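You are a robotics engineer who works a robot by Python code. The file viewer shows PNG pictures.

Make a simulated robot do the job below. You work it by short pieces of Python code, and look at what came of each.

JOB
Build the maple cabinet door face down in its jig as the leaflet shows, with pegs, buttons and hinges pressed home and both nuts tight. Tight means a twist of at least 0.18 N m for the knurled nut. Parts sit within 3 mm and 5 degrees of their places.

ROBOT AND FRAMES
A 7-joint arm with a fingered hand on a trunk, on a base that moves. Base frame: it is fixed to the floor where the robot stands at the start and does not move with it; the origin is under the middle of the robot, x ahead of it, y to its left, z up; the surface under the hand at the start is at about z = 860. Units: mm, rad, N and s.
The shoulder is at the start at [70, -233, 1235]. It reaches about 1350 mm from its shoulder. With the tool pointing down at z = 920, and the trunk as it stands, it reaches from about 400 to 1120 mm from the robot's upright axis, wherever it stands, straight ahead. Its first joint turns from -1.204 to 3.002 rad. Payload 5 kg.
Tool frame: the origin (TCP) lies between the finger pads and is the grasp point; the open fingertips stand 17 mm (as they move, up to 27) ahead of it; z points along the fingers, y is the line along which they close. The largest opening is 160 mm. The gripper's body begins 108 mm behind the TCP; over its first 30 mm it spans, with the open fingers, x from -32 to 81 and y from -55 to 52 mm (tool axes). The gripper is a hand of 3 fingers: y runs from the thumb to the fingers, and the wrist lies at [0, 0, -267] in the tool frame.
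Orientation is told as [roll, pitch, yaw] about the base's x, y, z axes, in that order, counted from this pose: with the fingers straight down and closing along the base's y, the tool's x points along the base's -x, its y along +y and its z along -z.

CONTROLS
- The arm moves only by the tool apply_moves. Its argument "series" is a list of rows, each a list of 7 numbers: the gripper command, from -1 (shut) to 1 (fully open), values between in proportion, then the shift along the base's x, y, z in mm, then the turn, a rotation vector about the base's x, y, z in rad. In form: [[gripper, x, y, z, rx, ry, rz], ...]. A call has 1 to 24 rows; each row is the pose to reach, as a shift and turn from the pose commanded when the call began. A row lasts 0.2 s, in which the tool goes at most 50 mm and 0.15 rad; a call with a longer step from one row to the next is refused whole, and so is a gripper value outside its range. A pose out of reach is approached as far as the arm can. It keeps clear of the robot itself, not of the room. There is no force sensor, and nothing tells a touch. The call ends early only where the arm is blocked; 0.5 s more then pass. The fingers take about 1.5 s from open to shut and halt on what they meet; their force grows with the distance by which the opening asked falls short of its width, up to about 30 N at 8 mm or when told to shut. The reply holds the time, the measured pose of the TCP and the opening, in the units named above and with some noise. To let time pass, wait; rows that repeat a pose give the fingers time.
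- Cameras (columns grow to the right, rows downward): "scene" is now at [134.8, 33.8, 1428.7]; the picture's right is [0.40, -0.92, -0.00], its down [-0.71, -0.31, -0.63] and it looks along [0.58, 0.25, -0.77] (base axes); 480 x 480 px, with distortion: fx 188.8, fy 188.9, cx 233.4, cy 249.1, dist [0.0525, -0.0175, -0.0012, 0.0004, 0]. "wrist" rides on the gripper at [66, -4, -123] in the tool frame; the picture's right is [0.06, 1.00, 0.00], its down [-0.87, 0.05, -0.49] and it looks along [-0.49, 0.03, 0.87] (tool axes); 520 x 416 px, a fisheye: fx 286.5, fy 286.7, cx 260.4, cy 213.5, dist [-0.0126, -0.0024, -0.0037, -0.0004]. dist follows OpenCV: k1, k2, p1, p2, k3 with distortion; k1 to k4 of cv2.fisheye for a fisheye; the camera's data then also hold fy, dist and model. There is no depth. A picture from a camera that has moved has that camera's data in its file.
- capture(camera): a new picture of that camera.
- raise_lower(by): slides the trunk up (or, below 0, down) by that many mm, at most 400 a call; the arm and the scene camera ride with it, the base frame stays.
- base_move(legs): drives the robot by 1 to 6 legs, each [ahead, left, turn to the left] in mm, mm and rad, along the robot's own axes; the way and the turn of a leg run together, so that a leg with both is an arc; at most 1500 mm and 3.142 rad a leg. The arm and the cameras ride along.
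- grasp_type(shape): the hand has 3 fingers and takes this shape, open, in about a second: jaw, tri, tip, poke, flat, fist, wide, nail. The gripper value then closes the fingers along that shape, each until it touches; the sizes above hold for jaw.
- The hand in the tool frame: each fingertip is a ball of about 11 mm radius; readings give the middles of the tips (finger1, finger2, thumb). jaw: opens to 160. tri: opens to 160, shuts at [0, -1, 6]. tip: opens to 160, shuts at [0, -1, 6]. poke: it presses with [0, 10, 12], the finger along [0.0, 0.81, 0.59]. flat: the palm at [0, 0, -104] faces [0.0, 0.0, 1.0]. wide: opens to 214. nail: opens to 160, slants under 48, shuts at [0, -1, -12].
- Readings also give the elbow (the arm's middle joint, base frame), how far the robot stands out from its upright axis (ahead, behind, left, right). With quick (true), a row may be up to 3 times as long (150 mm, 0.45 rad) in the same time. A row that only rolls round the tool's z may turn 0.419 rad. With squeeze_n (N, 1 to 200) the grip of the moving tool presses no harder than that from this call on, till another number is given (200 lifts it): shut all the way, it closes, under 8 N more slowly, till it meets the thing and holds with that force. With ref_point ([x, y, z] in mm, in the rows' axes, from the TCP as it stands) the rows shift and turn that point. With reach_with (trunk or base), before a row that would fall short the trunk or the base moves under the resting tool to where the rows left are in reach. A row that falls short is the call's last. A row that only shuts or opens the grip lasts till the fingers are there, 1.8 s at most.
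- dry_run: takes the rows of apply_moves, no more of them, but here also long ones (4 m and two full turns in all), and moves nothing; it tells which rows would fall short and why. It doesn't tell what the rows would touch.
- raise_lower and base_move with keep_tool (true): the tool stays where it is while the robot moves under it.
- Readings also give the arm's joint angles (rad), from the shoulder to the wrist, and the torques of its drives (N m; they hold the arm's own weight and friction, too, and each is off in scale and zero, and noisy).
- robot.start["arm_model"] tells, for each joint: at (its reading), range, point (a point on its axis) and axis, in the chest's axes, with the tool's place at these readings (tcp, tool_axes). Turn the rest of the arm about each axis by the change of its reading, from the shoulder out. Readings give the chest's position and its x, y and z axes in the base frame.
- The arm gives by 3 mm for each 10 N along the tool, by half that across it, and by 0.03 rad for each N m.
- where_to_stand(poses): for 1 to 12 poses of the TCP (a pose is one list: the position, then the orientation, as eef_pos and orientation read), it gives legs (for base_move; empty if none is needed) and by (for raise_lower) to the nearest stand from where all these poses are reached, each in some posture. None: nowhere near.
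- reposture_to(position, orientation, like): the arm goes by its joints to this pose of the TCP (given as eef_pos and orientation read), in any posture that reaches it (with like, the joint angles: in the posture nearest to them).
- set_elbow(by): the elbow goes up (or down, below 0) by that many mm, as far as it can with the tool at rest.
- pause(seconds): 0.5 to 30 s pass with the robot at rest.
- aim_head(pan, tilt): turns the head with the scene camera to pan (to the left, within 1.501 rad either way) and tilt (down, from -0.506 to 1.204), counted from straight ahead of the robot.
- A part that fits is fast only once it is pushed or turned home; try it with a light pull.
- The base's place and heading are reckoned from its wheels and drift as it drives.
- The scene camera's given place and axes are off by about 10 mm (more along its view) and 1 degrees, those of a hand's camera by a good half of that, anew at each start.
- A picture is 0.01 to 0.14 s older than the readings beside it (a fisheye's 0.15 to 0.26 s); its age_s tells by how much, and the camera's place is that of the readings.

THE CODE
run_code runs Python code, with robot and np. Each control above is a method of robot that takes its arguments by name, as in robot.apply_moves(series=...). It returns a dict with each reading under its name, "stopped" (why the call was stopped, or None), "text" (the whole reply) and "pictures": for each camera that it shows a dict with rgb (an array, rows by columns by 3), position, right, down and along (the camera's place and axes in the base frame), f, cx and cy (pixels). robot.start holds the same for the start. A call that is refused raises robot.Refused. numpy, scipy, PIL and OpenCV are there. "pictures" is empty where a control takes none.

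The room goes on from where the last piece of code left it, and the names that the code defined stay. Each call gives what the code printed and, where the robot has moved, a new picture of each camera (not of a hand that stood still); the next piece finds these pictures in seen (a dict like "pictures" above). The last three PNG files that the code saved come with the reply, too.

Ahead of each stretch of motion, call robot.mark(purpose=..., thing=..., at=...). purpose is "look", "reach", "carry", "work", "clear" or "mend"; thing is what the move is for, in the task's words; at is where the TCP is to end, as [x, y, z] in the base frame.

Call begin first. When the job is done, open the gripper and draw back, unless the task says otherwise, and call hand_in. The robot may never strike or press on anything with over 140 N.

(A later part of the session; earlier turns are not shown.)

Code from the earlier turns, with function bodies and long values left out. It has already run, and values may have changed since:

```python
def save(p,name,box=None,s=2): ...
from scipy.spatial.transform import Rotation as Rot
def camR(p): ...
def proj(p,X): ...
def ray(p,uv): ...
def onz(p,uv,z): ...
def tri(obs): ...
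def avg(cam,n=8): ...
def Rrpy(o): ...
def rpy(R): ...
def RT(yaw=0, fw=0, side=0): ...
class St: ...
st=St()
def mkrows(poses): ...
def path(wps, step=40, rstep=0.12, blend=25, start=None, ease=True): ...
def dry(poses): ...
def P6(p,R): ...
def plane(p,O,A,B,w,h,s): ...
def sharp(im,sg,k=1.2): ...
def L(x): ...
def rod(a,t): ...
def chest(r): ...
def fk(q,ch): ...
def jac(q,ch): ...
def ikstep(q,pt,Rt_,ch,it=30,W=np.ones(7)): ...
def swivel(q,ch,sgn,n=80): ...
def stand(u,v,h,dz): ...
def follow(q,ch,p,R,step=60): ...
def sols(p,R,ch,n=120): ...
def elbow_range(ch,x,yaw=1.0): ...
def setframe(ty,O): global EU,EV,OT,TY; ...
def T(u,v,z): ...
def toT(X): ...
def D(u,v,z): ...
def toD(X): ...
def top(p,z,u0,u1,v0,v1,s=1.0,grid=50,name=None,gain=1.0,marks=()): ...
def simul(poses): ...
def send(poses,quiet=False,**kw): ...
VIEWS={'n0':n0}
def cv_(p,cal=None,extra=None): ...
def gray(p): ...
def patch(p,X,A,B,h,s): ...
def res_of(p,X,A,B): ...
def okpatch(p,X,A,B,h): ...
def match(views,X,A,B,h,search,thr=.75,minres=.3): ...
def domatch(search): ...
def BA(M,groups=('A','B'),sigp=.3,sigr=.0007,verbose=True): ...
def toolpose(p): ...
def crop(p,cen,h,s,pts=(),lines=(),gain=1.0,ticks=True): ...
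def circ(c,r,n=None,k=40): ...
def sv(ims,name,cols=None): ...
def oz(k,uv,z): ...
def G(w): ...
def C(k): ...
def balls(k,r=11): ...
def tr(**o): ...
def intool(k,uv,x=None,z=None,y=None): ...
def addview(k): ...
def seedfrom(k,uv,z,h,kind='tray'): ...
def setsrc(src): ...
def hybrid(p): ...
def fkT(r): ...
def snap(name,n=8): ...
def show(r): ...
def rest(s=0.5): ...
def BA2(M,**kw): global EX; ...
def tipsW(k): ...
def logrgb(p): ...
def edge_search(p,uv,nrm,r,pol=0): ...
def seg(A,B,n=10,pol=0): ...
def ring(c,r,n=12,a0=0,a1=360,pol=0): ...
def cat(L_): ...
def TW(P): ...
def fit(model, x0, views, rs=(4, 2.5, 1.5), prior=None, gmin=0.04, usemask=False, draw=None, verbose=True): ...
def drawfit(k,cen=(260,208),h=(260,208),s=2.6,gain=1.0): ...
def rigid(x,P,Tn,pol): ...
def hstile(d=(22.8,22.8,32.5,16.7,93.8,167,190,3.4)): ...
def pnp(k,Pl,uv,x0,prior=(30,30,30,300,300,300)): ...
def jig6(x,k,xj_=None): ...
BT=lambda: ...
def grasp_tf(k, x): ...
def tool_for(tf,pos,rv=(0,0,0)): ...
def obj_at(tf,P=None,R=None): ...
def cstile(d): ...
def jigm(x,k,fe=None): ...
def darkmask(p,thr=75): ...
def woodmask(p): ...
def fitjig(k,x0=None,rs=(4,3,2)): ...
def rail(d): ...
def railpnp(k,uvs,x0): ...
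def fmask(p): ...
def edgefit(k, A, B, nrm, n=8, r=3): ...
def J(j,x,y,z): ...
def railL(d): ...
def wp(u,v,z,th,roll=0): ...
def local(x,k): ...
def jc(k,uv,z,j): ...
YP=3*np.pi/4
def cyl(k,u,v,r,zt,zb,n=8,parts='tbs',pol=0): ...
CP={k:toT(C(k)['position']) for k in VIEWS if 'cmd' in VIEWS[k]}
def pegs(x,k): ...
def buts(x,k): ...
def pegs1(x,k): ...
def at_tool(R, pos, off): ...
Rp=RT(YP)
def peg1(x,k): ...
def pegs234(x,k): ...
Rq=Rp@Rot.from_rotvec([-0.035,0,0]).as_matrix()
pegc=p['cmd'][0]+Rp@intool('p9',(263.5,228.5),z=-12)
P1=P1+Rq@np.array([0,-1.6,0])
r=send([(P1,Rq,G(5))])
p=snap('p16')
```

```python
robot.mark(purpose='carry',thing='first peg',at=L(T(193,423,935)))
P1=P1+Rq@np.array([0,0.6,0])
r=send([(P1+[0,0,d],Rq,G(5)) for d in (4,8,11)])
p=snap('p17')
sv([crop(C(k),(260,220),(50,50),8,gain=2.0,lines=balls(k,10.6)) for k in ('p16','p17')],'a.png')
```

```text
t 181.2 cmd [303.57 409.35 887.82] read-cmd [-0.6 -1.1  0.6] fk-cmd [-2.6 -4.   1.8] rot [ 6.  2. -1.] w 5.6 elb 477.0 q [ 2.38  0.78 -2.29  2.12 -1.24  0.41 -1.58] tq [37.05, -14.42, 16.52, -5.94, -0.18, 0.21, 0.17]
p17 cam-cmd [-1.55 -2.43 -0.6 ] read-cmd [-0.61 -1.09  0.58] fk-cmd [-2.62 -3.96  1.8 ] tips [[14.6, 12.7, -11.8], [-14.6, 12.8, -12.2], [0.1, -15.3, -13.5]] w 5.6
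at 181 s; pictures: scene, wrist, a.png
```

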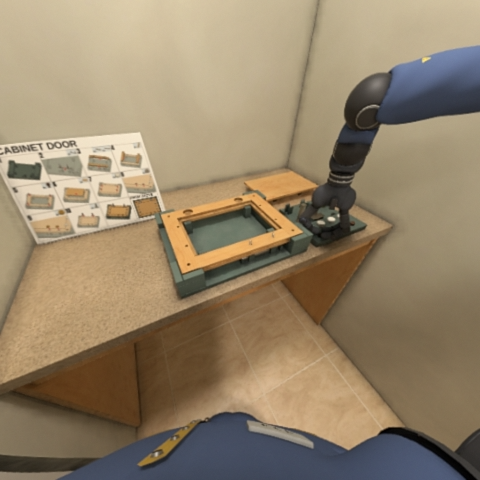

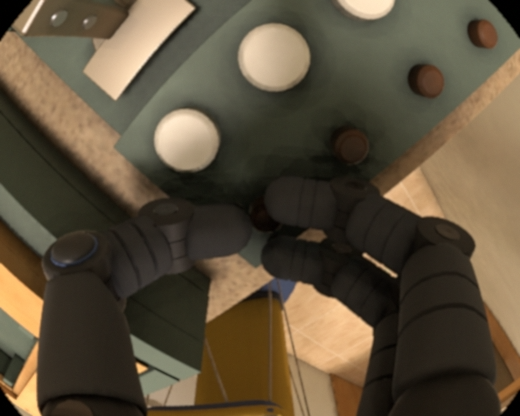

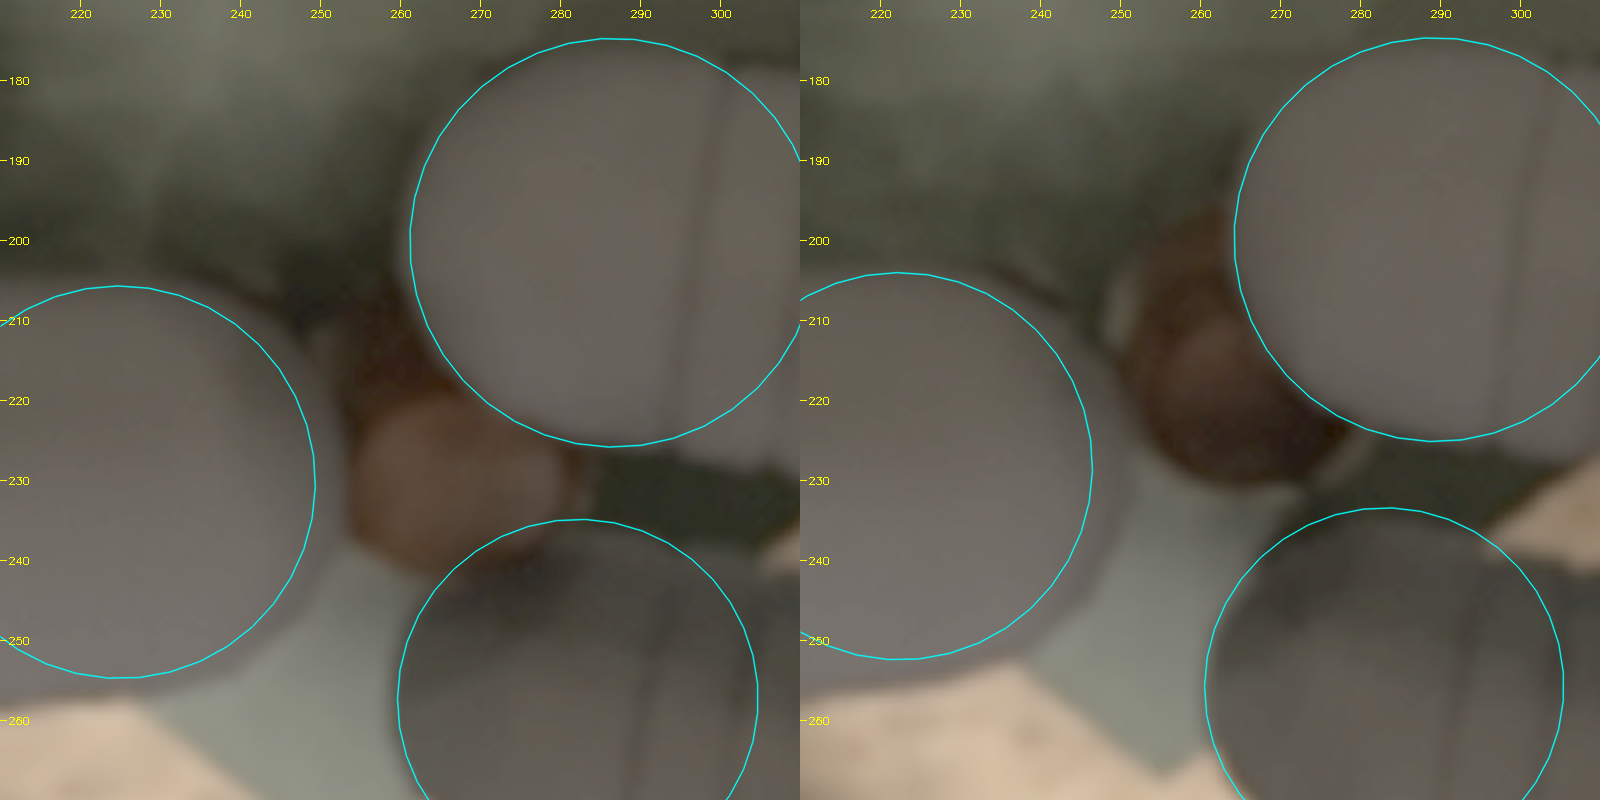

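```python
def pegs_bg(x,k):
    # neighbouring pegs and buttons, shifted as one
    du,dv,dz=x
    S=[cyl(CP[k],305.7+50*i+du,408.0+.82*i+dv,7.95,889.2+dz,881+dz,n=10) for i in (1,2,3)]
    S+=[cyl(CP[k],304.9+50*i+du,458.0+.82*i+dv,14.9,886.5+dz,881+dz,n=14,parts='t') for i in (0,1)]
    return cat(S)
for k in ('p3','p4','p6','p9','p10','p11','p13','p14','p15','p16','p17'):
    CP[k]=toT(C(k)['position'])
    x=fit(pegs_bg,[0,0,0],[k],rs=(6,4,3,2,1.5),gmin=.08,verbose=False)
    P,R=toolpose(VIEWS[k]); c0=R.T@(T(305.7+x[0],408+x[1],891.2+x[2])-P)
    print(k,x.round(2),'seated peg top in tool',c0.round(1),'px',proj(C(k),T(305.7+x[0],408+x[1],891.2+x[2])).round(1),'tips',VIEWS[k]['read']['fingertips'])
```

```text
p3 [ 0.74 -0.65  0.15] seated peg top in tool [  0.1   4.1 -10.9] px [266.6 227.2] tips [[15.2, 26.0, -12.7], [-14.2, 26.2, -12.1], [-1.0, -26.7, -12.7]]
p4 [ 1.05 -0.38 -0.09] seated peg top in tool [  0.5   4.1 -10.6] px [266.7 226.1] tips [[15.5, 10.3, -11.2], [-14.9, 9.9, -13.2], [0.1, -14.6, -13.5]]
p6 [ 0.47 -0.82 -2.25] seated peg top in tool [ -0.1   3.4 -11.9] px [265.  228.8] tips [[15.2, 26.5, -12.0], [-15.6, 26.2, -11.1], [0.6, -26.6, -14.3]]
p9 [-0.41 -0.88 -1.15] seated peg top in tool [ -0.3   1.6 -11.5] px [261.  228.4] tips [[15.0, 18.0, -11.7], [-14.0, 18.4, -11.9], [0.0, -18.8, -13.5]]
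p10 [-0.27  0.09 -0.75] seated peg top in tool [  0.5   1.  -11.9] px [259.7 227.3] tips [[15.2, 10.7, -12.4], [-14.8, 11.1, -11.8], [0.3, -16.0, -14.4]]
p11 [-0.28 -0.66  1.17] seated peg top in tool [-0.1  0.8 -5.1] px [259.1 220.5] tips [[15.3, 7.8, -13.2], [-15.0, 7.6, -13.5], [0.8, -13.3, -13.9]]
p13 [-0.42 -0.8  -0.73] seated peg top in tool [ -0.3   2.1 -11.8] px [262.  228.8] tips [[15.2, 17.4, -12.1], [-14.7, 17.7, -11.9], [-0.4, -20.3, -14.9]]
p14 [ 0.16 -1.19  0.4 ] seated peg top in tool [ -0.2   2.8 -12.9] px [263.7 230. ] tips [[15.2, 9.9, -13.4], [-15.0, 9.7, -14.6], [0.1, -13.5, -15.6]]
p15 [ 0.2  -1.35  0.51] seated peg top in tool [ -0.2   3.  -13. ] px [264.  230.3] tips [[15.0, 11.4, -13.1], [-14.4, 11.3, -13.0], [0.3, -12.9, -14.5]]
p16 [-1.1   0.03 -1.73] seated peg top in tool [ -0.2   2.6 -12.6] px [263.3 229.6] tips [[15.0, 11.4, -13.1], [-14.9, 12.4, -13.0], [0.3, -14.0, -15.3]]
p17 [ 1.86 -0.54  1.69] seated peg top in tool [ 1.5  4.3 -4.9] px [266.9 217.7] tips [[14.6, 12.7, -11.8], [-14.6, 12.8, -12.2], [0.1, -15.3, -13.5]]
at 181 s; pictures: none, as the robot has not moved
```

```python
robot.mark(purpose='mend',thing='first peg',at=L(T(305,408,880.5)))
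P1=st.p+Rq@np.array([0.3,1.6,0]); P1[2]=880.3; print(toT(P1))
r=send([(P1+[0,0,5],Rp,G(11)),(P1,Rp,G(11))],squeeze_n=200)
p=snap('p18')
r=send([(P1,Rp,-1)]*3,squeeze_n=12)
p=snap('p19')
def rep(k):
    CP[k]=toT(C(k)['position'])
    x=fit(pegs_bg,[0,0,0],[k],rs=(6,4,3,2,1.5),gmin=.08,verbose=False)
    P,R=toolpose(VIEWS[k]); X=T(305.7+x[0],408+x[1],891.2+x[2])
    print(k,x.round(2),'seated peg top in tool',(R.T@(X-P)).round(1),'px',proj(C(k),X).round(1))
rep('p18');rep('p19')
sv([crop(C(k),(260,220),(50,50),8,gain=2.0,lines=balls(k,10.6)) for k in ('p18','p19')],'a.png')
```

```text
[304.91 408.43 880.3 ]
t 181.9 cmd [304.91 408.43 880.3 ] read-cmd [-1.  -0.2 -0.3] fk-cmd [-3.8 -2.5  1.6] rot [-4. -1. -0.] w 10.3 elb 481.0 q [ 2.37  0.81 -2.29  2.13 -1.22  0.39 -1.58] tq [38.1, -14.51, 17.01, -5.41, -0.04, 0.14, 0.2]
p18 cam-cmd [-1.08 -0.85  1.38] read-cmd [-1.   -0.19 -0.3 ] fk-cmd [-3.79 -2.5   1.61] tips [[15.0, 15.5, -11.7], [-15.3, 16.1, -12.0], [-0.5, -17.9, -13.0]] w 10.3
t 183.2 cmd [304.91 408.43 880.3 ] read-cmd [-0.7 -0.1  0.1] fk-cmd [-2.9 -2.8  2.7] rot [-4. -1. -0.] w 3.2 elb 482.0 q [ 2.37  0.81 -2.29  2.13 -1.22  0.39 -1.58] tq [36.3, -15.05, 15.69, -4.96, -0.46, 0.42, 0.22]
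p19 cam-cmd [-0.66 -0.81  1.84] read-cmd [-0.65 -0.1   0.1 ] fk-cmd [-2.94 -2.77  2.7 ] tips [[15.5, 12.5, -12.6], [-14.6, 8.9, -12.5], [-0.5, -13.1, -14.4]] w 3.2
p18 [-0.02  0.52 -1.11] seated peg top in tool [ 0.6  0.5 -9.8] px [258.6 224.6]
p19 [0.84 0.09 0.36] seated peg top in tool [  0.9   1.4 -11.3] px [260.7 225.8]
at 183 s; pictures: scene, wrist, a.png
```

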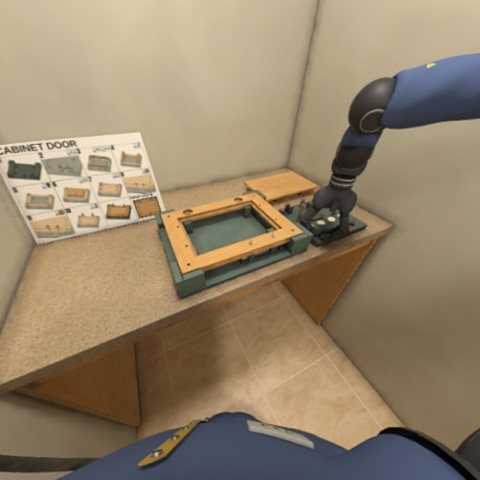

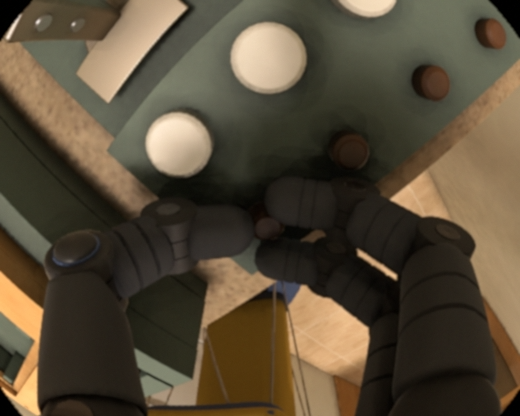

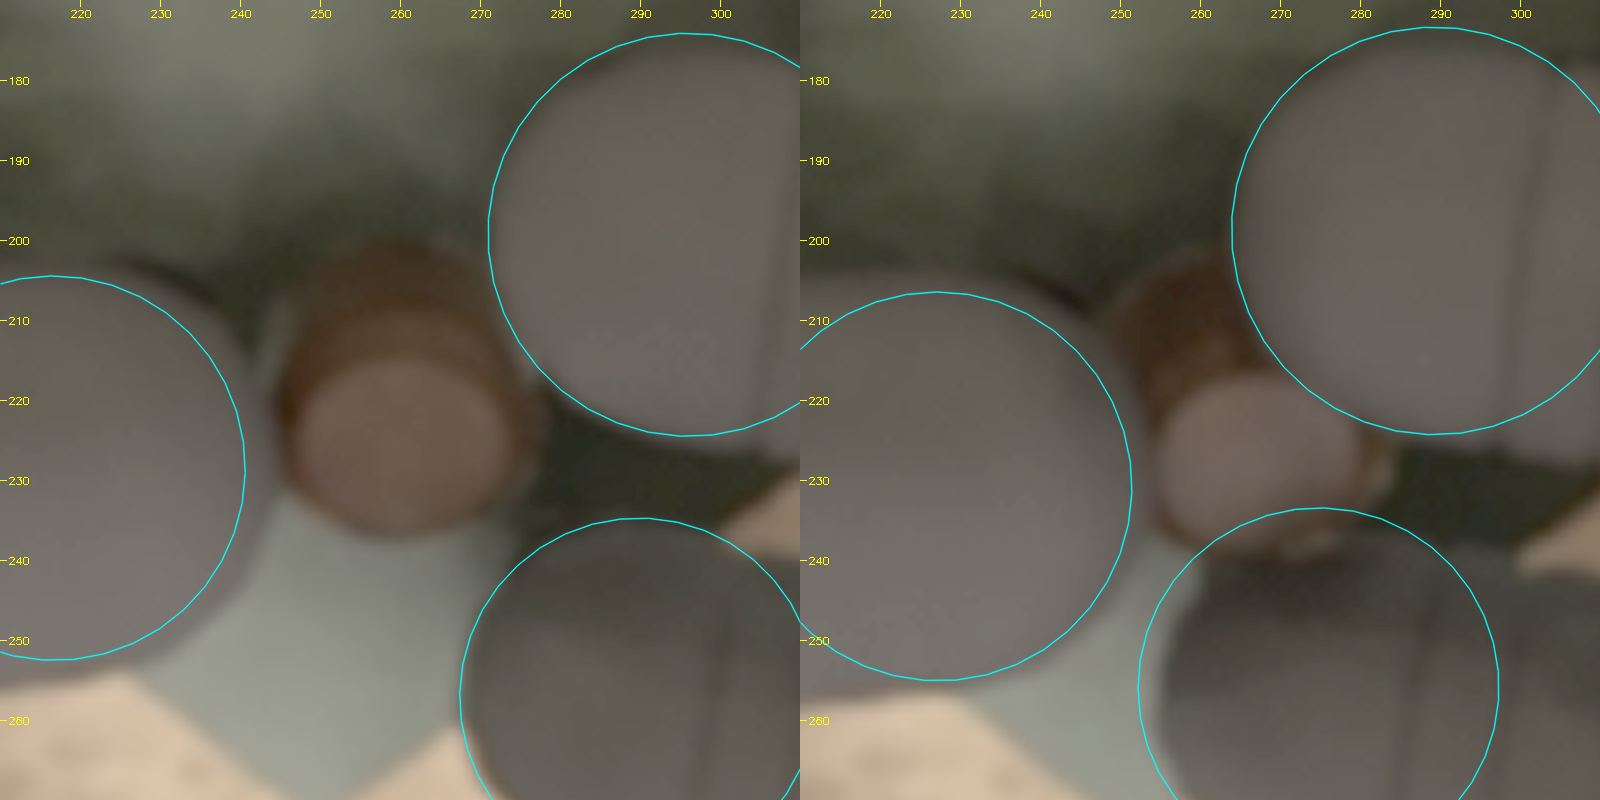

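```python
robot.mark(purpose='carry',thing='first peg',at=L(T(193,423,935)))
P1=P1+Rp@np.array([0,-1.8,0])
r=send([(P1+[0,0,0.5],Rp,-1),(P1+[0,0,4],Rp,-1)])
p=snap('p20'); rep('p20')
sv([crop(C(k),(260,220),(50,50),8,gain=2.0,lines=balls(k,10.6)) for k in ('p19','p20')],'a.png')
```

```text
t 184.1 cmd [303.64 409.71 884.3 ] read-cmd [-0.6 -1.4  1.4] fk-cmd [-3.3 -4.4  1.7] rot [-5. -2. -2.] w 0.5 elb 484.0 q [ 2.38  0.8  -2.29  2.13 -1.22  0.4  -1.58] tq [36.86, -16.02, 17.73, -5.48, 0.49, 0.57, 0.19]
p20 cam-cmd [-2.21 -1.72  1.53] read-cmd [-0.65 -1.35  1.4 ] fk-cmd [-3.26 -4.4   1.68] tips [[14.4, 11.6, -10.8], [-15.4, 7.4, -13.8], [-0.7, -12.0, -13.0]] w 0.5
p20 [0.62 0.61 1.53] seated peg top in tool [ 1.1  2.7 -8.4] px [263.5 222.2]
at 184 s; pictures: scene, wrist, a.png
```

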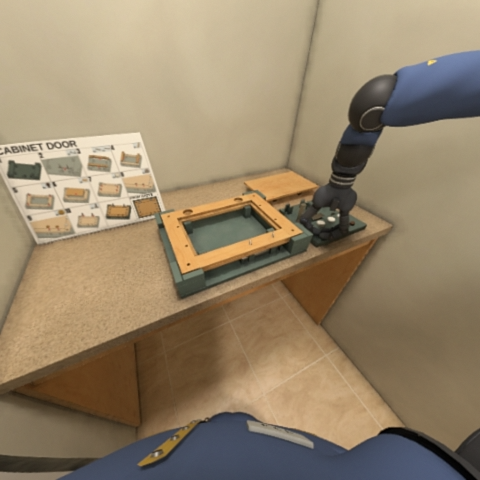

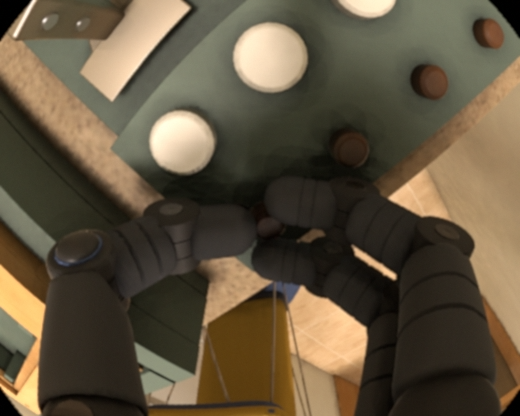

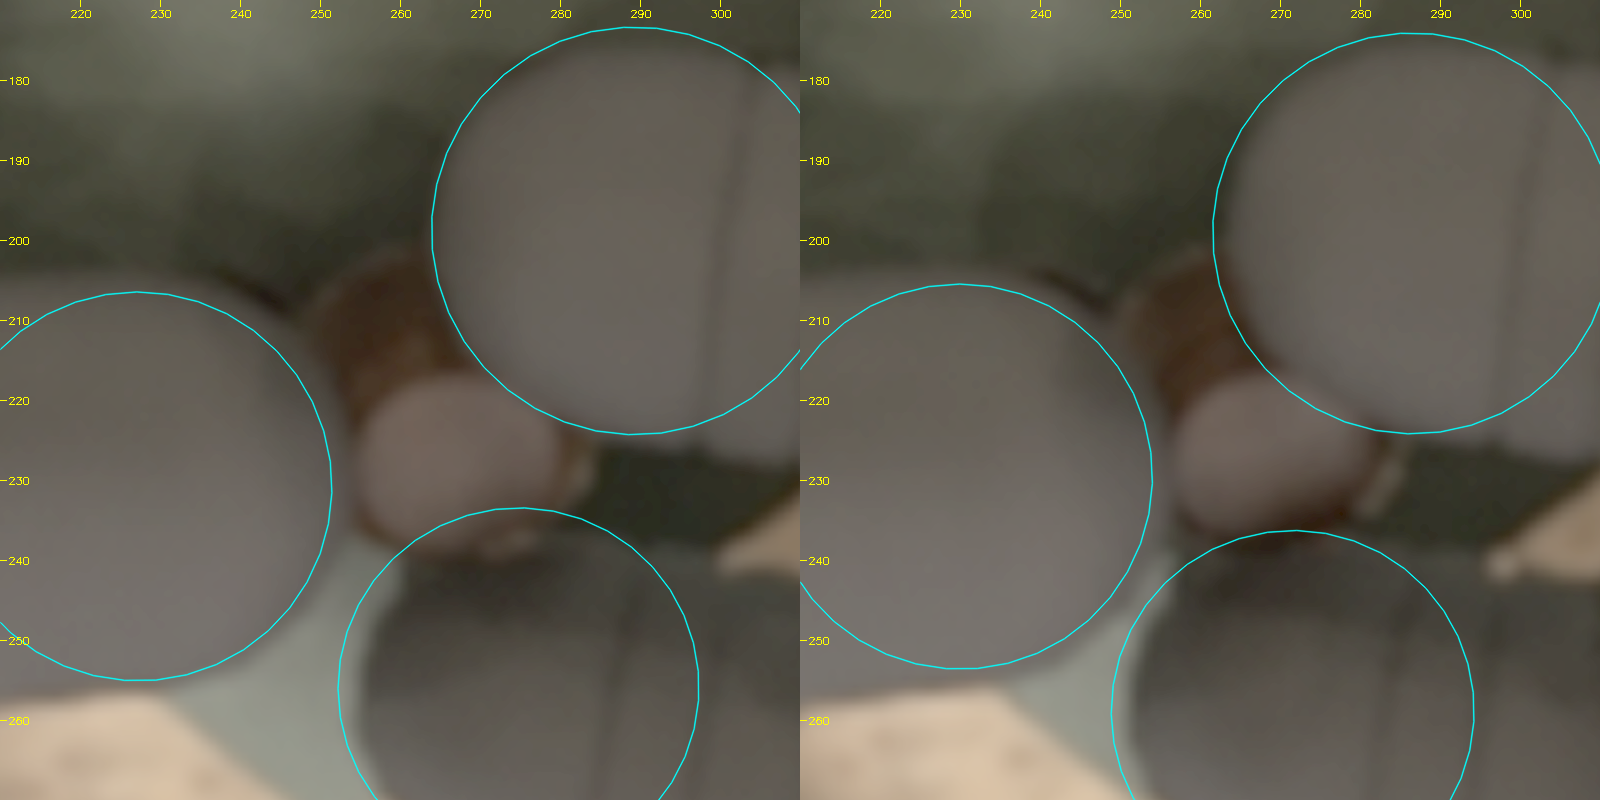

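```python
P1=P1+Rp@np.array([0,-0.6,0])
r=send([(P1+[0,0,9],Rp,-1)])
p=snap('p21'); rep('p21')
sv([crop(C(k),(260,220),(50,50),8,gain=2.0,lines=balls(k,10.6)) for k in ('p20','p21')],'a.png')
```

```text
t 184.8 cmd [303.22 410.13 889.3 ] read-cmd [-1.8 -0.3  2.1] fk-cmd [-3.  -3.5  2.8] rot [-4. -1. -0.] w 0.1 elb 482.0 q [ 2.38  0.8  -2.29  2.12 -1.23  0.41 -1.58] tq [36.74, -14.83, 16.65, -6.14, -0.03, 0.22, 0.18]
p21 cam-cmd [-1.75 -0.53  0.81] read-cmd [-1.81 -0.26  2.1 ] fk-cmd [-2.98 -3.52  2.75] tips [[15.0, 7.0, -13.2], [-14.9, 5.5, -13.7], [0.5, -9.2, -15.2]] w 0.1
p21 [ 0.46 -0.02  1.21] seated peg top in tool [ 0.6  3.6 -3.1] px [265.3 217.4]
at 185 s; pictures: scene, wrist, a.png
```

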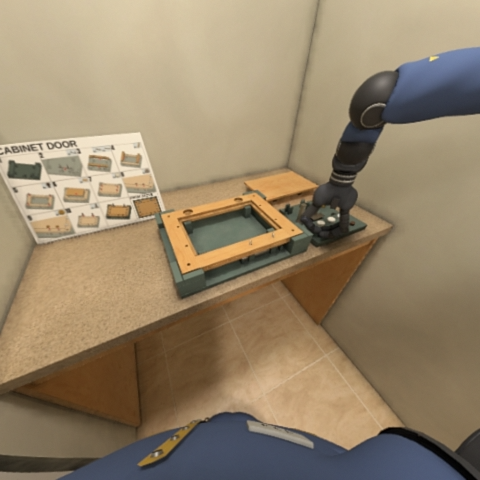

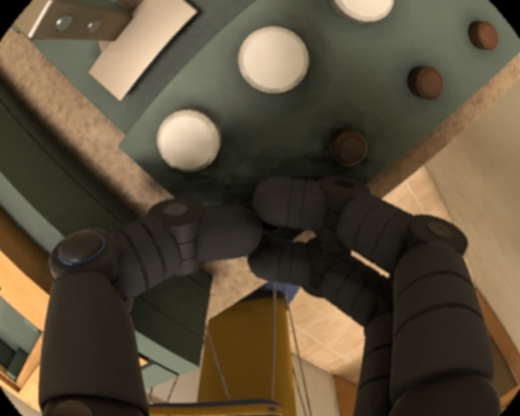

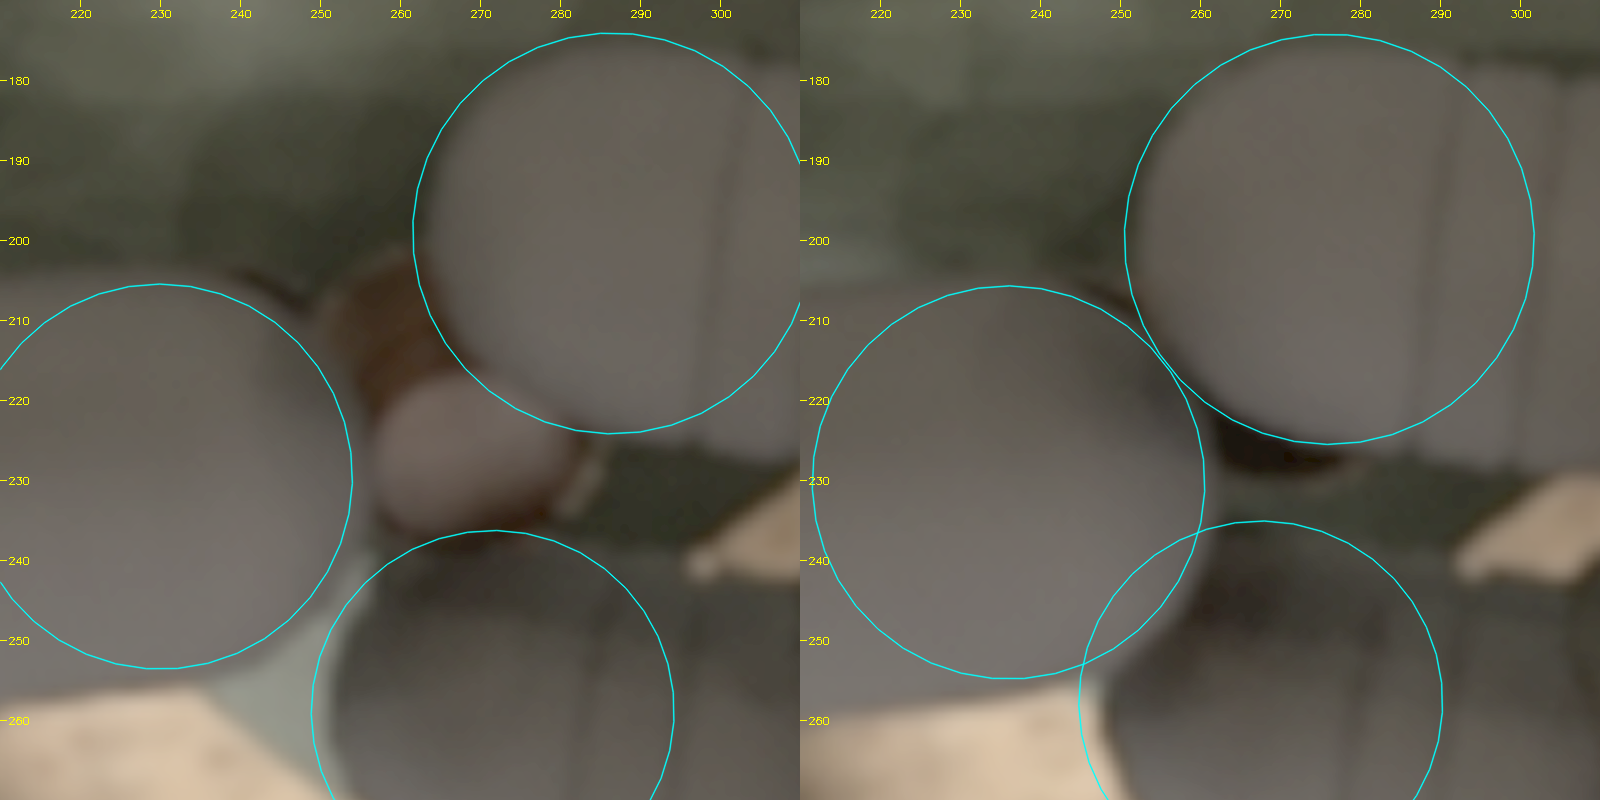

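```python
robot.mark(purpose='mend',thing='first peg',at=L(T(300,403,880)))
YQ=0.7*np.pi; Rp=RT(YQ)
P1=at_tool(Rp,(306.0,407.7,879.6),(7.5,-0.5,0)); print(toT(P1))
Rm=RT((YQ+YP)/2)
r=send([(st.p+[0,0,3],st.R,G(17)),((P1+st.p)/2+[0,0,8],Rm,G(17)),(P1+[0,0,11],Rp,G(17)),(P1+[0,0,5],Rp,G(17))],squeeze_n=200)
p=snap('p22'); rep('p22')
sv([crop(C(k),(260,215),(50,50),8,gain=2.0,lines=balls(k,10.6)) for k in ('p22',)],'a.png')
```

```text
[300.23 402.89 879.6 ]
t 186.0 cmd [300.23 402.89 884.6 ] read-cmd [-0.4 -0.1  0.9] fk-cmd [-2.2 -3.   1.7] rot [-4.  4.  2.] w 16.2 elb 486.0 q [ 2.37  0.82 -2.27  2.14 -1.24  0.4  -1.42] tq [37.66, -16.08, 16.74, -5.45, 0.03, 0.16, 0.17]
p22 cam-cmd [-1.34  0.25 -0.21] read-cmd [-0.37 -0.1   0.9 ] fk-cmd [-2.23 -3.02  1.67] tips [[15.1, 19.4, -12.2], [-15.2, 20.0, -10.7], [0.4, -20.6, -13.4]] w 16.2
p22 [ 0.43  0.33 -3.41] seated peg top in tool [ 8.  -0.9 -3.2] px [256.3 203. ]
at 186 s; pictures: scene, wrist, a.png
```

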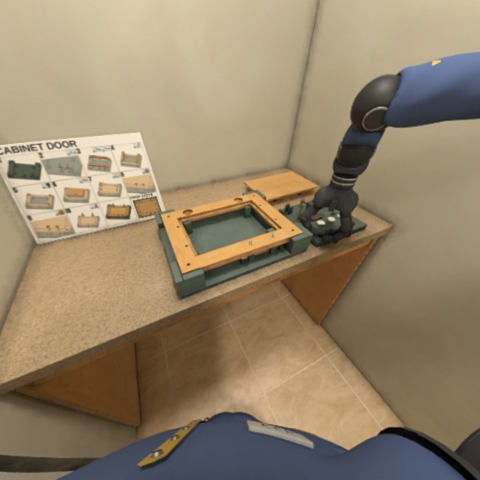

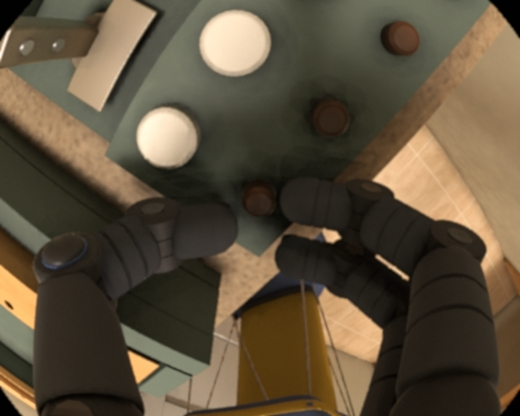

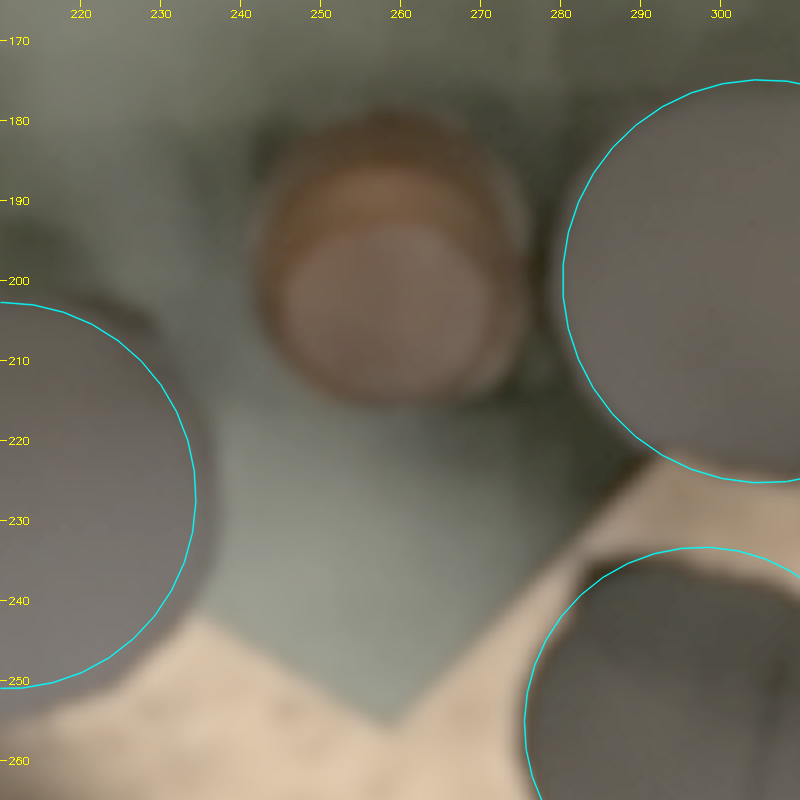

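```python
q=intool('p22',(258.3,204),z=-6.0); print(q)
P1=P1+Rp@np.array([q[0]-7.7,q[1]+0.4,0])*0.8; P1[2]=879.4
r=send([(P1,Rp,G(17))])
p=snap('p23'); rep('p23')
r=send([(P1,Rp,G(8.5))]*3,squeeze_n=8)
p=snap('p24'); rep('p24')
sv([crop(C(k),(260,215),(50,50),8,gain=2.0,lines=balls(k,10.6)) for k in ('p23','p24')],'a.png')
```

```text
[ 8.92 -0.06 -6.  ]
t 186.7 cmd [301.17 403.24 879.4 ] read-cmd [ 0.4 -0.7  1.7] fk-cmd [-1.9 -2.7  3.6] rot [-4.  4.  2.] w 16.4 elb 484.0 q [ 2.37  0.81 -2.29  2.14 -1.22  0.39 -1.43] tq [33.53, -14.42, 16.52, -4.38, -0.32, 0.38, 0.22]
p23 cam-cmd [ 0.35 -0.15  0.24] read-cmd [ 0.38 -0.74  1.7 ] fk-cmd [-1.87 -2.66  3.6 ] tips [[15.1, 19.4, -12.2], [-15.2, 19.2, -11.7], [0.4, -20.6, -13.4]] w 16.4
p23 [ 0.31  0.34 -1.29] seated peg top in tool [  6.9  -1.3 -10.5] px [255.2 213. ]
t 188.0 cmd [301.17 403.24 879.4 ] read-cmd [-0.2 -0.8  1.8] fk-cmd [-1.4 -2.7  4. ] rot [-3.  3.  2.] w 10.2 elb 485.0 q [ 2.37  0.81 -2.29  2.14 -1.22  0.39 -1.43] tq [36.64, -15.03, 15.75, -5.7, -0.41, 0.28, 0.17]
p24 cam-cmd [-0.15 -0.18  0.33] read-cmd [-0.16 -0.76  1.8 ] fk-cmd [-1.41 -2.68  3.96] tips [[15.4, 15.6, -11.7], [-15.4, 14.7, -12.9], [0.6, -15.7, -13.7]] w 10.2
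p24 [ 0.19 -0.1  -0.47] seated peg top in tool [  6.5  -1.  -11.4] px [255.8 214.6]
at 188 s; pictures: scene, wrist, a.png
```

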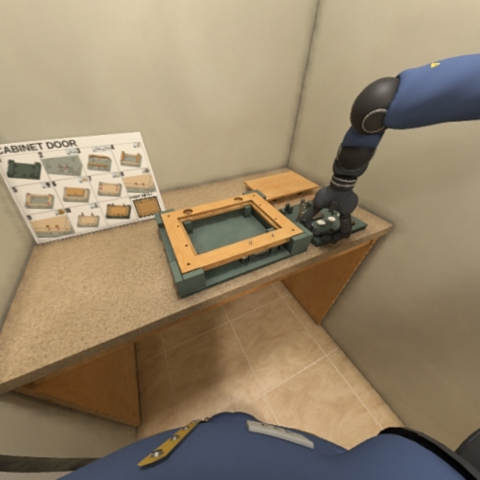

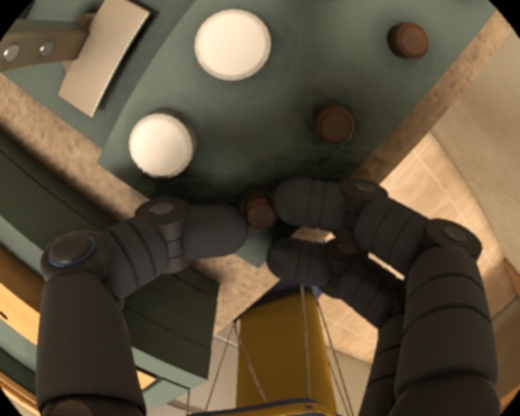

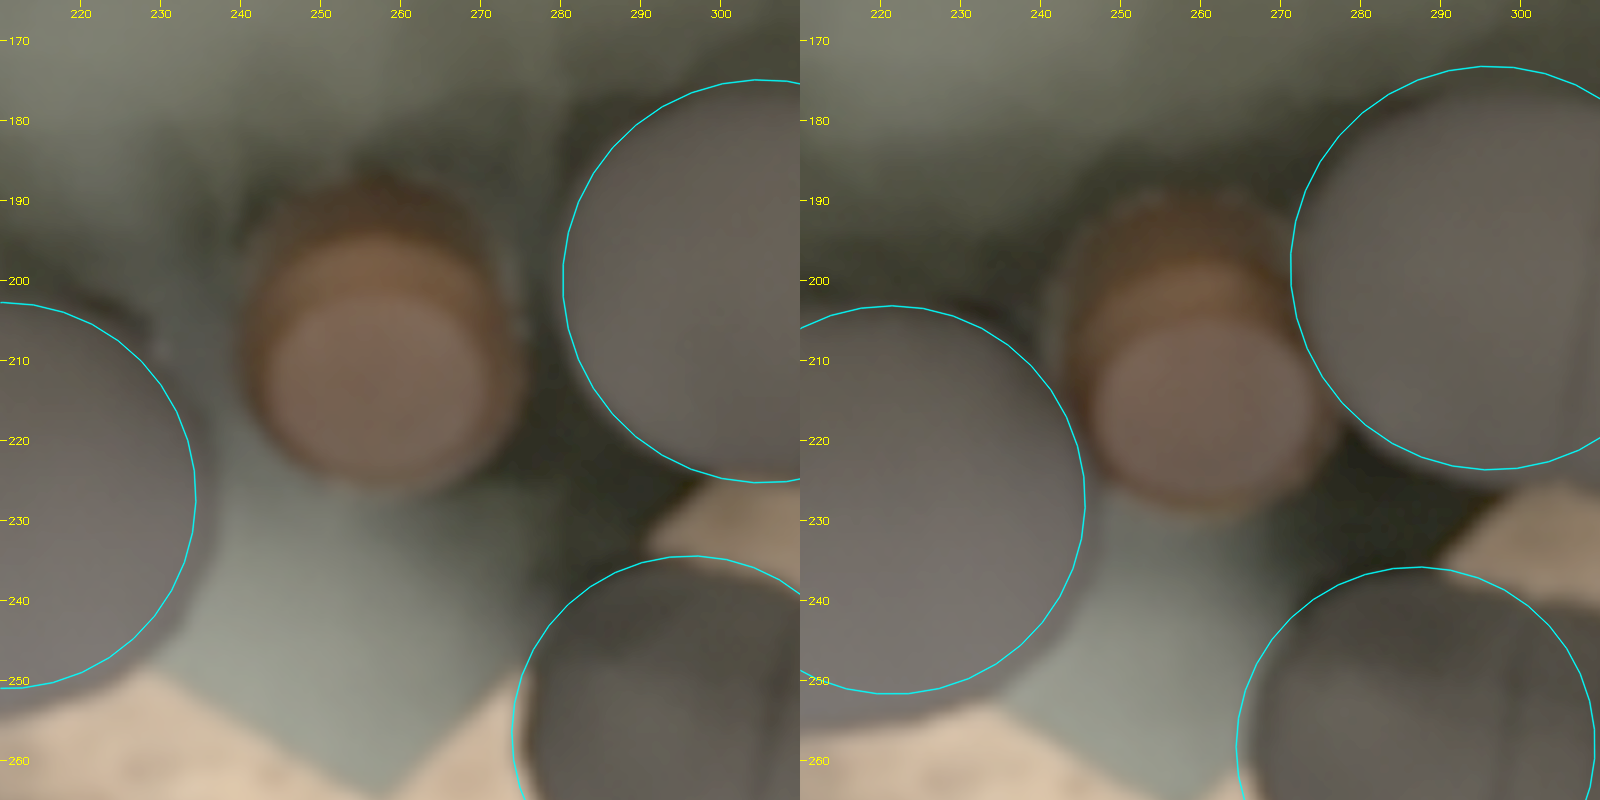

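```python
robot.mark(purpose='carry',thing='first peg',at=L(T(193,423,935)))
P1=P1+Rp@np.array([0,-0.8,0])
r=send([(P1+[0,0,d],Rp,G(8.5)) for d in (4,9)])
p=snap('p25'); rep('p25')
sv([crop(C(k),(260,215),(50,50),8,gain=2.0,lines=balls(k,10.6)) for k in ('p24','p25')],'a.png')
```

```text
t 188.9 cmd [300.7  403.89 888.4 ] read-cmd [-0.3 -0.   0.9] fk-cmd [-2.8 -3.1  3.5] rot [-3.  3.  2.] w 9.6 elb 485.0 q [ 2.38  0.81 -2.28  2.13 -1.23  0.41 -1.43] tq [37.01, -15.33, 16.72, -5.88, 0.02, 0.24, 0.19]
p25 cam-cmd [-0.95 -0.15  1.18] read-cmd [-0.26 -0.04  0.9 ] fk-cmd [-2.81 -3.06  3.54] tips [[15.4, 15.6, -11.7], [-15.2, 13.8, -12.2], [0.6, -15.7, -13.7]] w 9.6
p25 [ 0.12 -0.48  0.82] seated peg top in tool [ 6.3  0.1 -3.6] px [258.3 206.8]
at 189 s; pictures: scene, wrist, a.png
```

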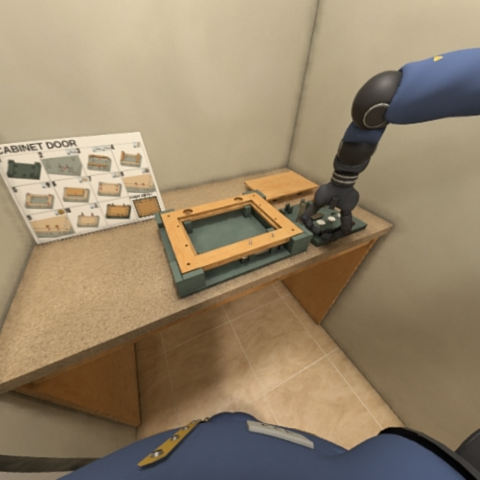

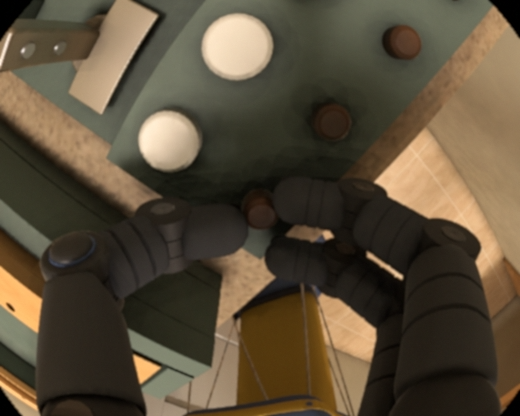

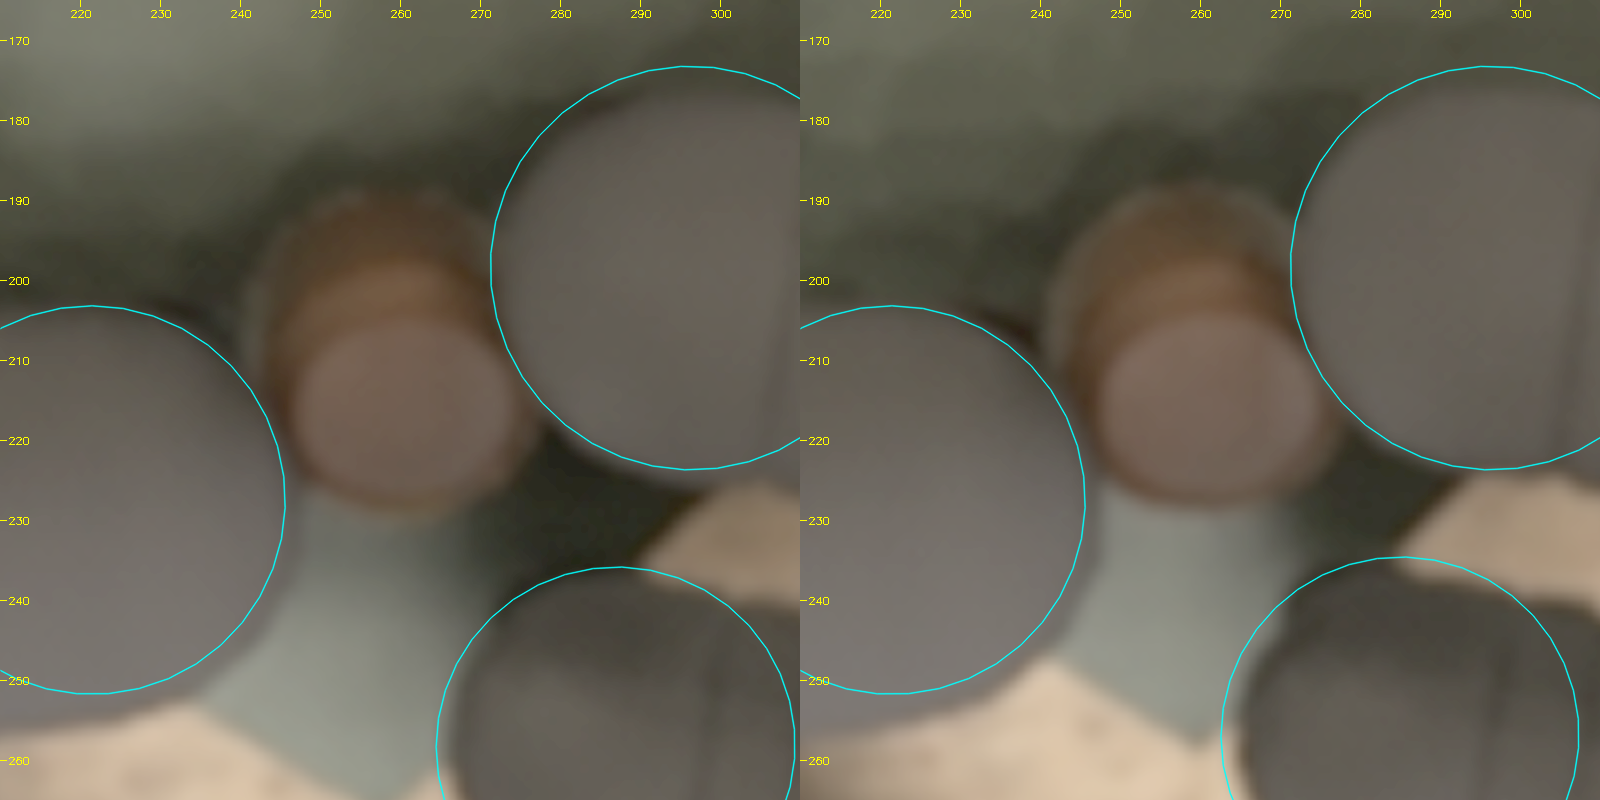

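```python
r=send([(P1+[0,0,d],Rp,G(8.5)) for d in (17,25,35,50)])
p=snap('p26'); rep('p26')
sv([crop(C(k),(260,200),(50,50),8,gain=2.0) for k in ('p25','p26')],'a.png')
```

```text
t 190.1 cmd [300.7  403.89 929.4 ] read-cmd [ 0.  -0.5  0.9] fk-cmd [-1.1 -2.9  3.1] rot [-2.  4.  2.] w 9.6 elb 478.0 q [ 2.43  0.81 -2.25  2.11 -1.28  0.47 -1.45] tq [35.36, -16.51, 16.65, -6.54, -0.07, 0.28, 0.22]
p26 cam-cmd [ 0.05 -0.38  1.3 ] read-cmd [ 0.01 -0.45  0.9 ] fk-cmd [-1.08 -2.86  3.15] tips [[15.4, 15.6, -11.7], [-15.2, 13.8, -12.2], [0.6, -15.7, -13.7]] w 9.6
p26 [-0.45 -0.69  4.57] seated peg top in tool [ 5.8 -0.  33.6] px [258.4 176.8]
at 190 s; pictures: scene, wrist, a.png
```

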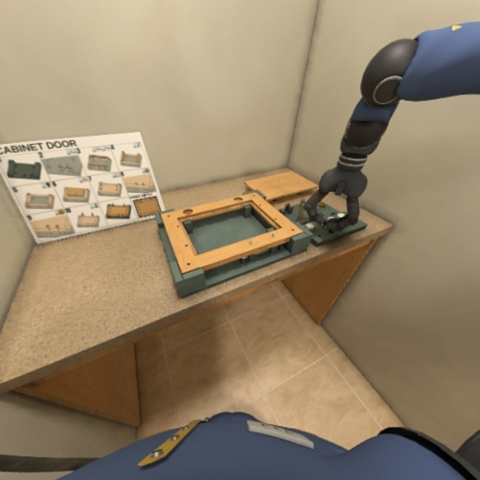

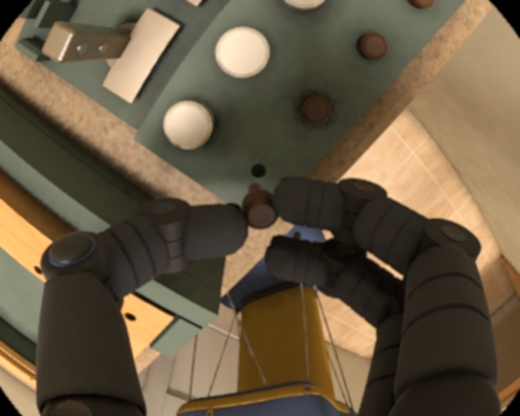

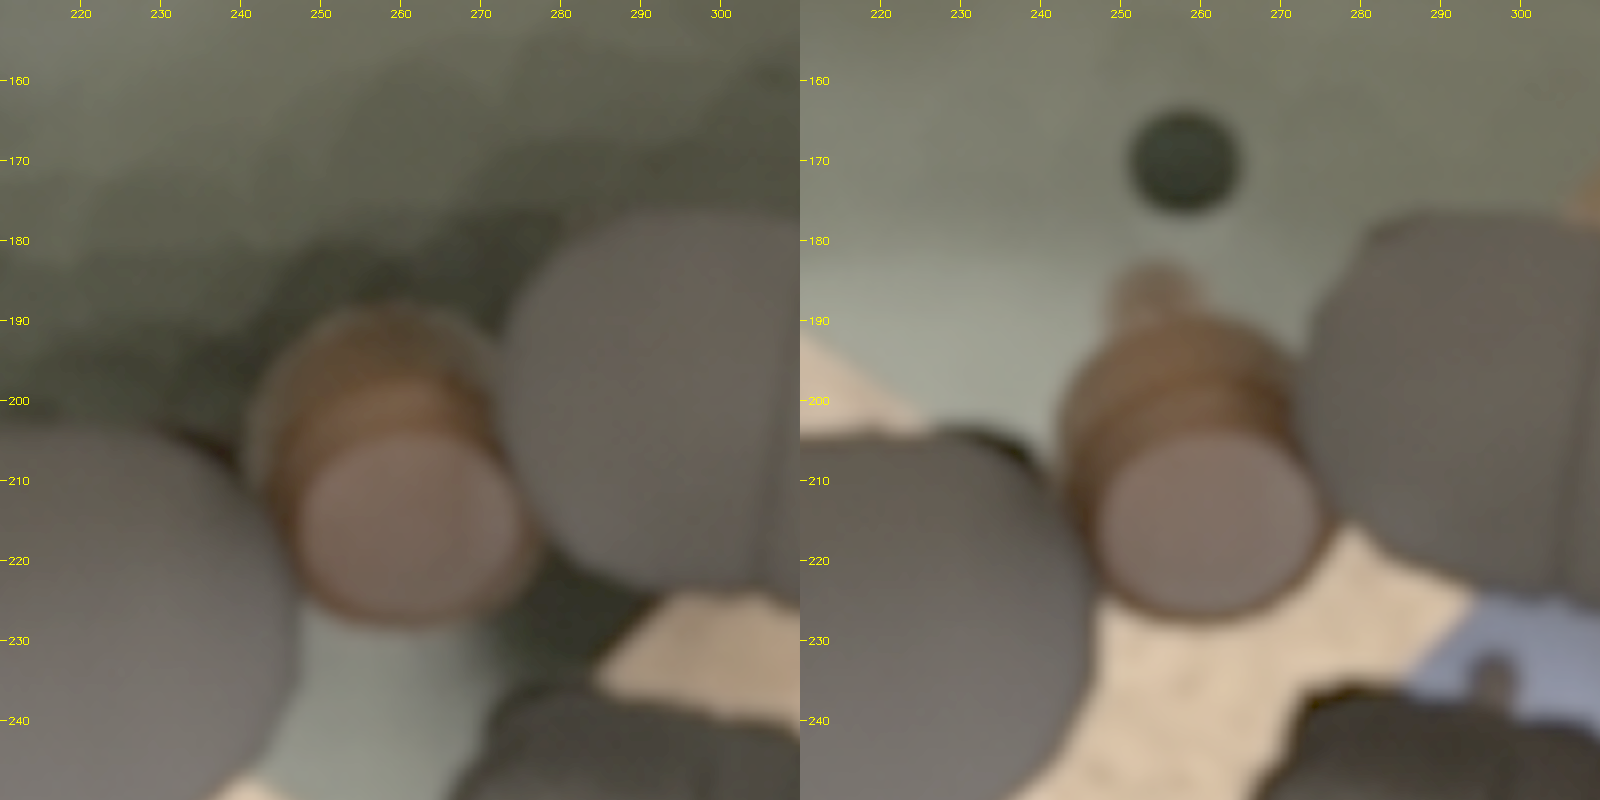

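```python
def ring_on(c,ax,r,n,a0,a1,ref):
    ax=ax/np.linalg.norm(ax); e1=ref-ax*(ref@ax); e1/=np.linalg.norm(e1); e2=np.cross(ax,e1)
    t=np.radians(a0+(a1-a0)*(np.arange(n)+.5)/n)[:,None]
    return c+r*(np.cos(t)*e1+np.sin(t)*e2),-np.sin(t)*e1+np.cos(t)*e2,np.zeros(n)
def peg_model(top_,ax,k,d,tip=True):
    # top_: centre of the top face (table coords); ax: unit vector up the peg
    r1,hc,h,rs,Ls=d; ref=CP[k]-top_
    S=[ring_on(top_,ax,r1,16,-180,180,ref),ring_on(top_-ax*hc,ax,7.95,8,-50,50,ref),ring_on(top_-ax*h,ax,7.95,10,-70,55,ref)]
    if tip: S.append(ring_on(top_-ax*(h+Ls),ax,rs,8,-95,95,ref))
    return cat(S)
k='p23'; CP[k]=toT(C(k)['position'])
t0=oz(k,(257,213),890.5)
def up(x,k): return peg_model(np.array([x[0],x[1],890.5]),np.array([0,0,1.]),k,(x[2],x[3],x[4],0,0),tip=False)
xu=fit(up,[t0[0],t0[1],5.8,2,10.2],[k],rs=(2.5,2,1.5),gmin=.03)
a=drawfit(k,(260,205),(30,30),13,gain=2)
k='p26'; CP[k]=toT(C(k)['position'])
zt=toT(VIEWS[k]['cmd'][0])[2]+11.8; t0=oz(k,(261,216),zt)
def held(x,k):
    ax=np.array([x[2],x[3],1.]); ax/=np.linalg.norm(ax)
    return peg_model(np.array([x[0],x[1],zt]),ax,k,(xu[2],xu[3],xu[4],x[4],x[5]))
a0=toD(Rp@np.array([0,.12,0]))
xh=fit(held,[t0[0],t0[1],a0[0],a0[1],3.2,16],[k],rs=(3,2,1.5),gmin=.03)
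b=drawfit(k,(260,205),(30,30),13,gain=2)
sv([a,b],'a.png')
ax=np.array([xh[2],xh[3],1.]); ax/=np.linalg.norm(ax); P,R=toolpose(VIEWS[k]); print('top in tool',R.T@(T(xh[0],xh[1],zt)-P),'axis in tool',R.T@D(*ax))
```

```text
fit [306.26 407.64   5.89   2.3   10.51] sd [0.1  0.07 0.07 0.26 0.28] n 30 med px 0.23
fit [306.44 406.42   0.08  -0.08   3.28  18.91] sd [0.07 0.06 0.01 0.01 0.12 0.82] n 37 med px 0.29
top in tool [  6.07   1.32 -11.83] axis in tool [ 0.01  0.11 -0.99]
at 190 s; pictures: a.png
```

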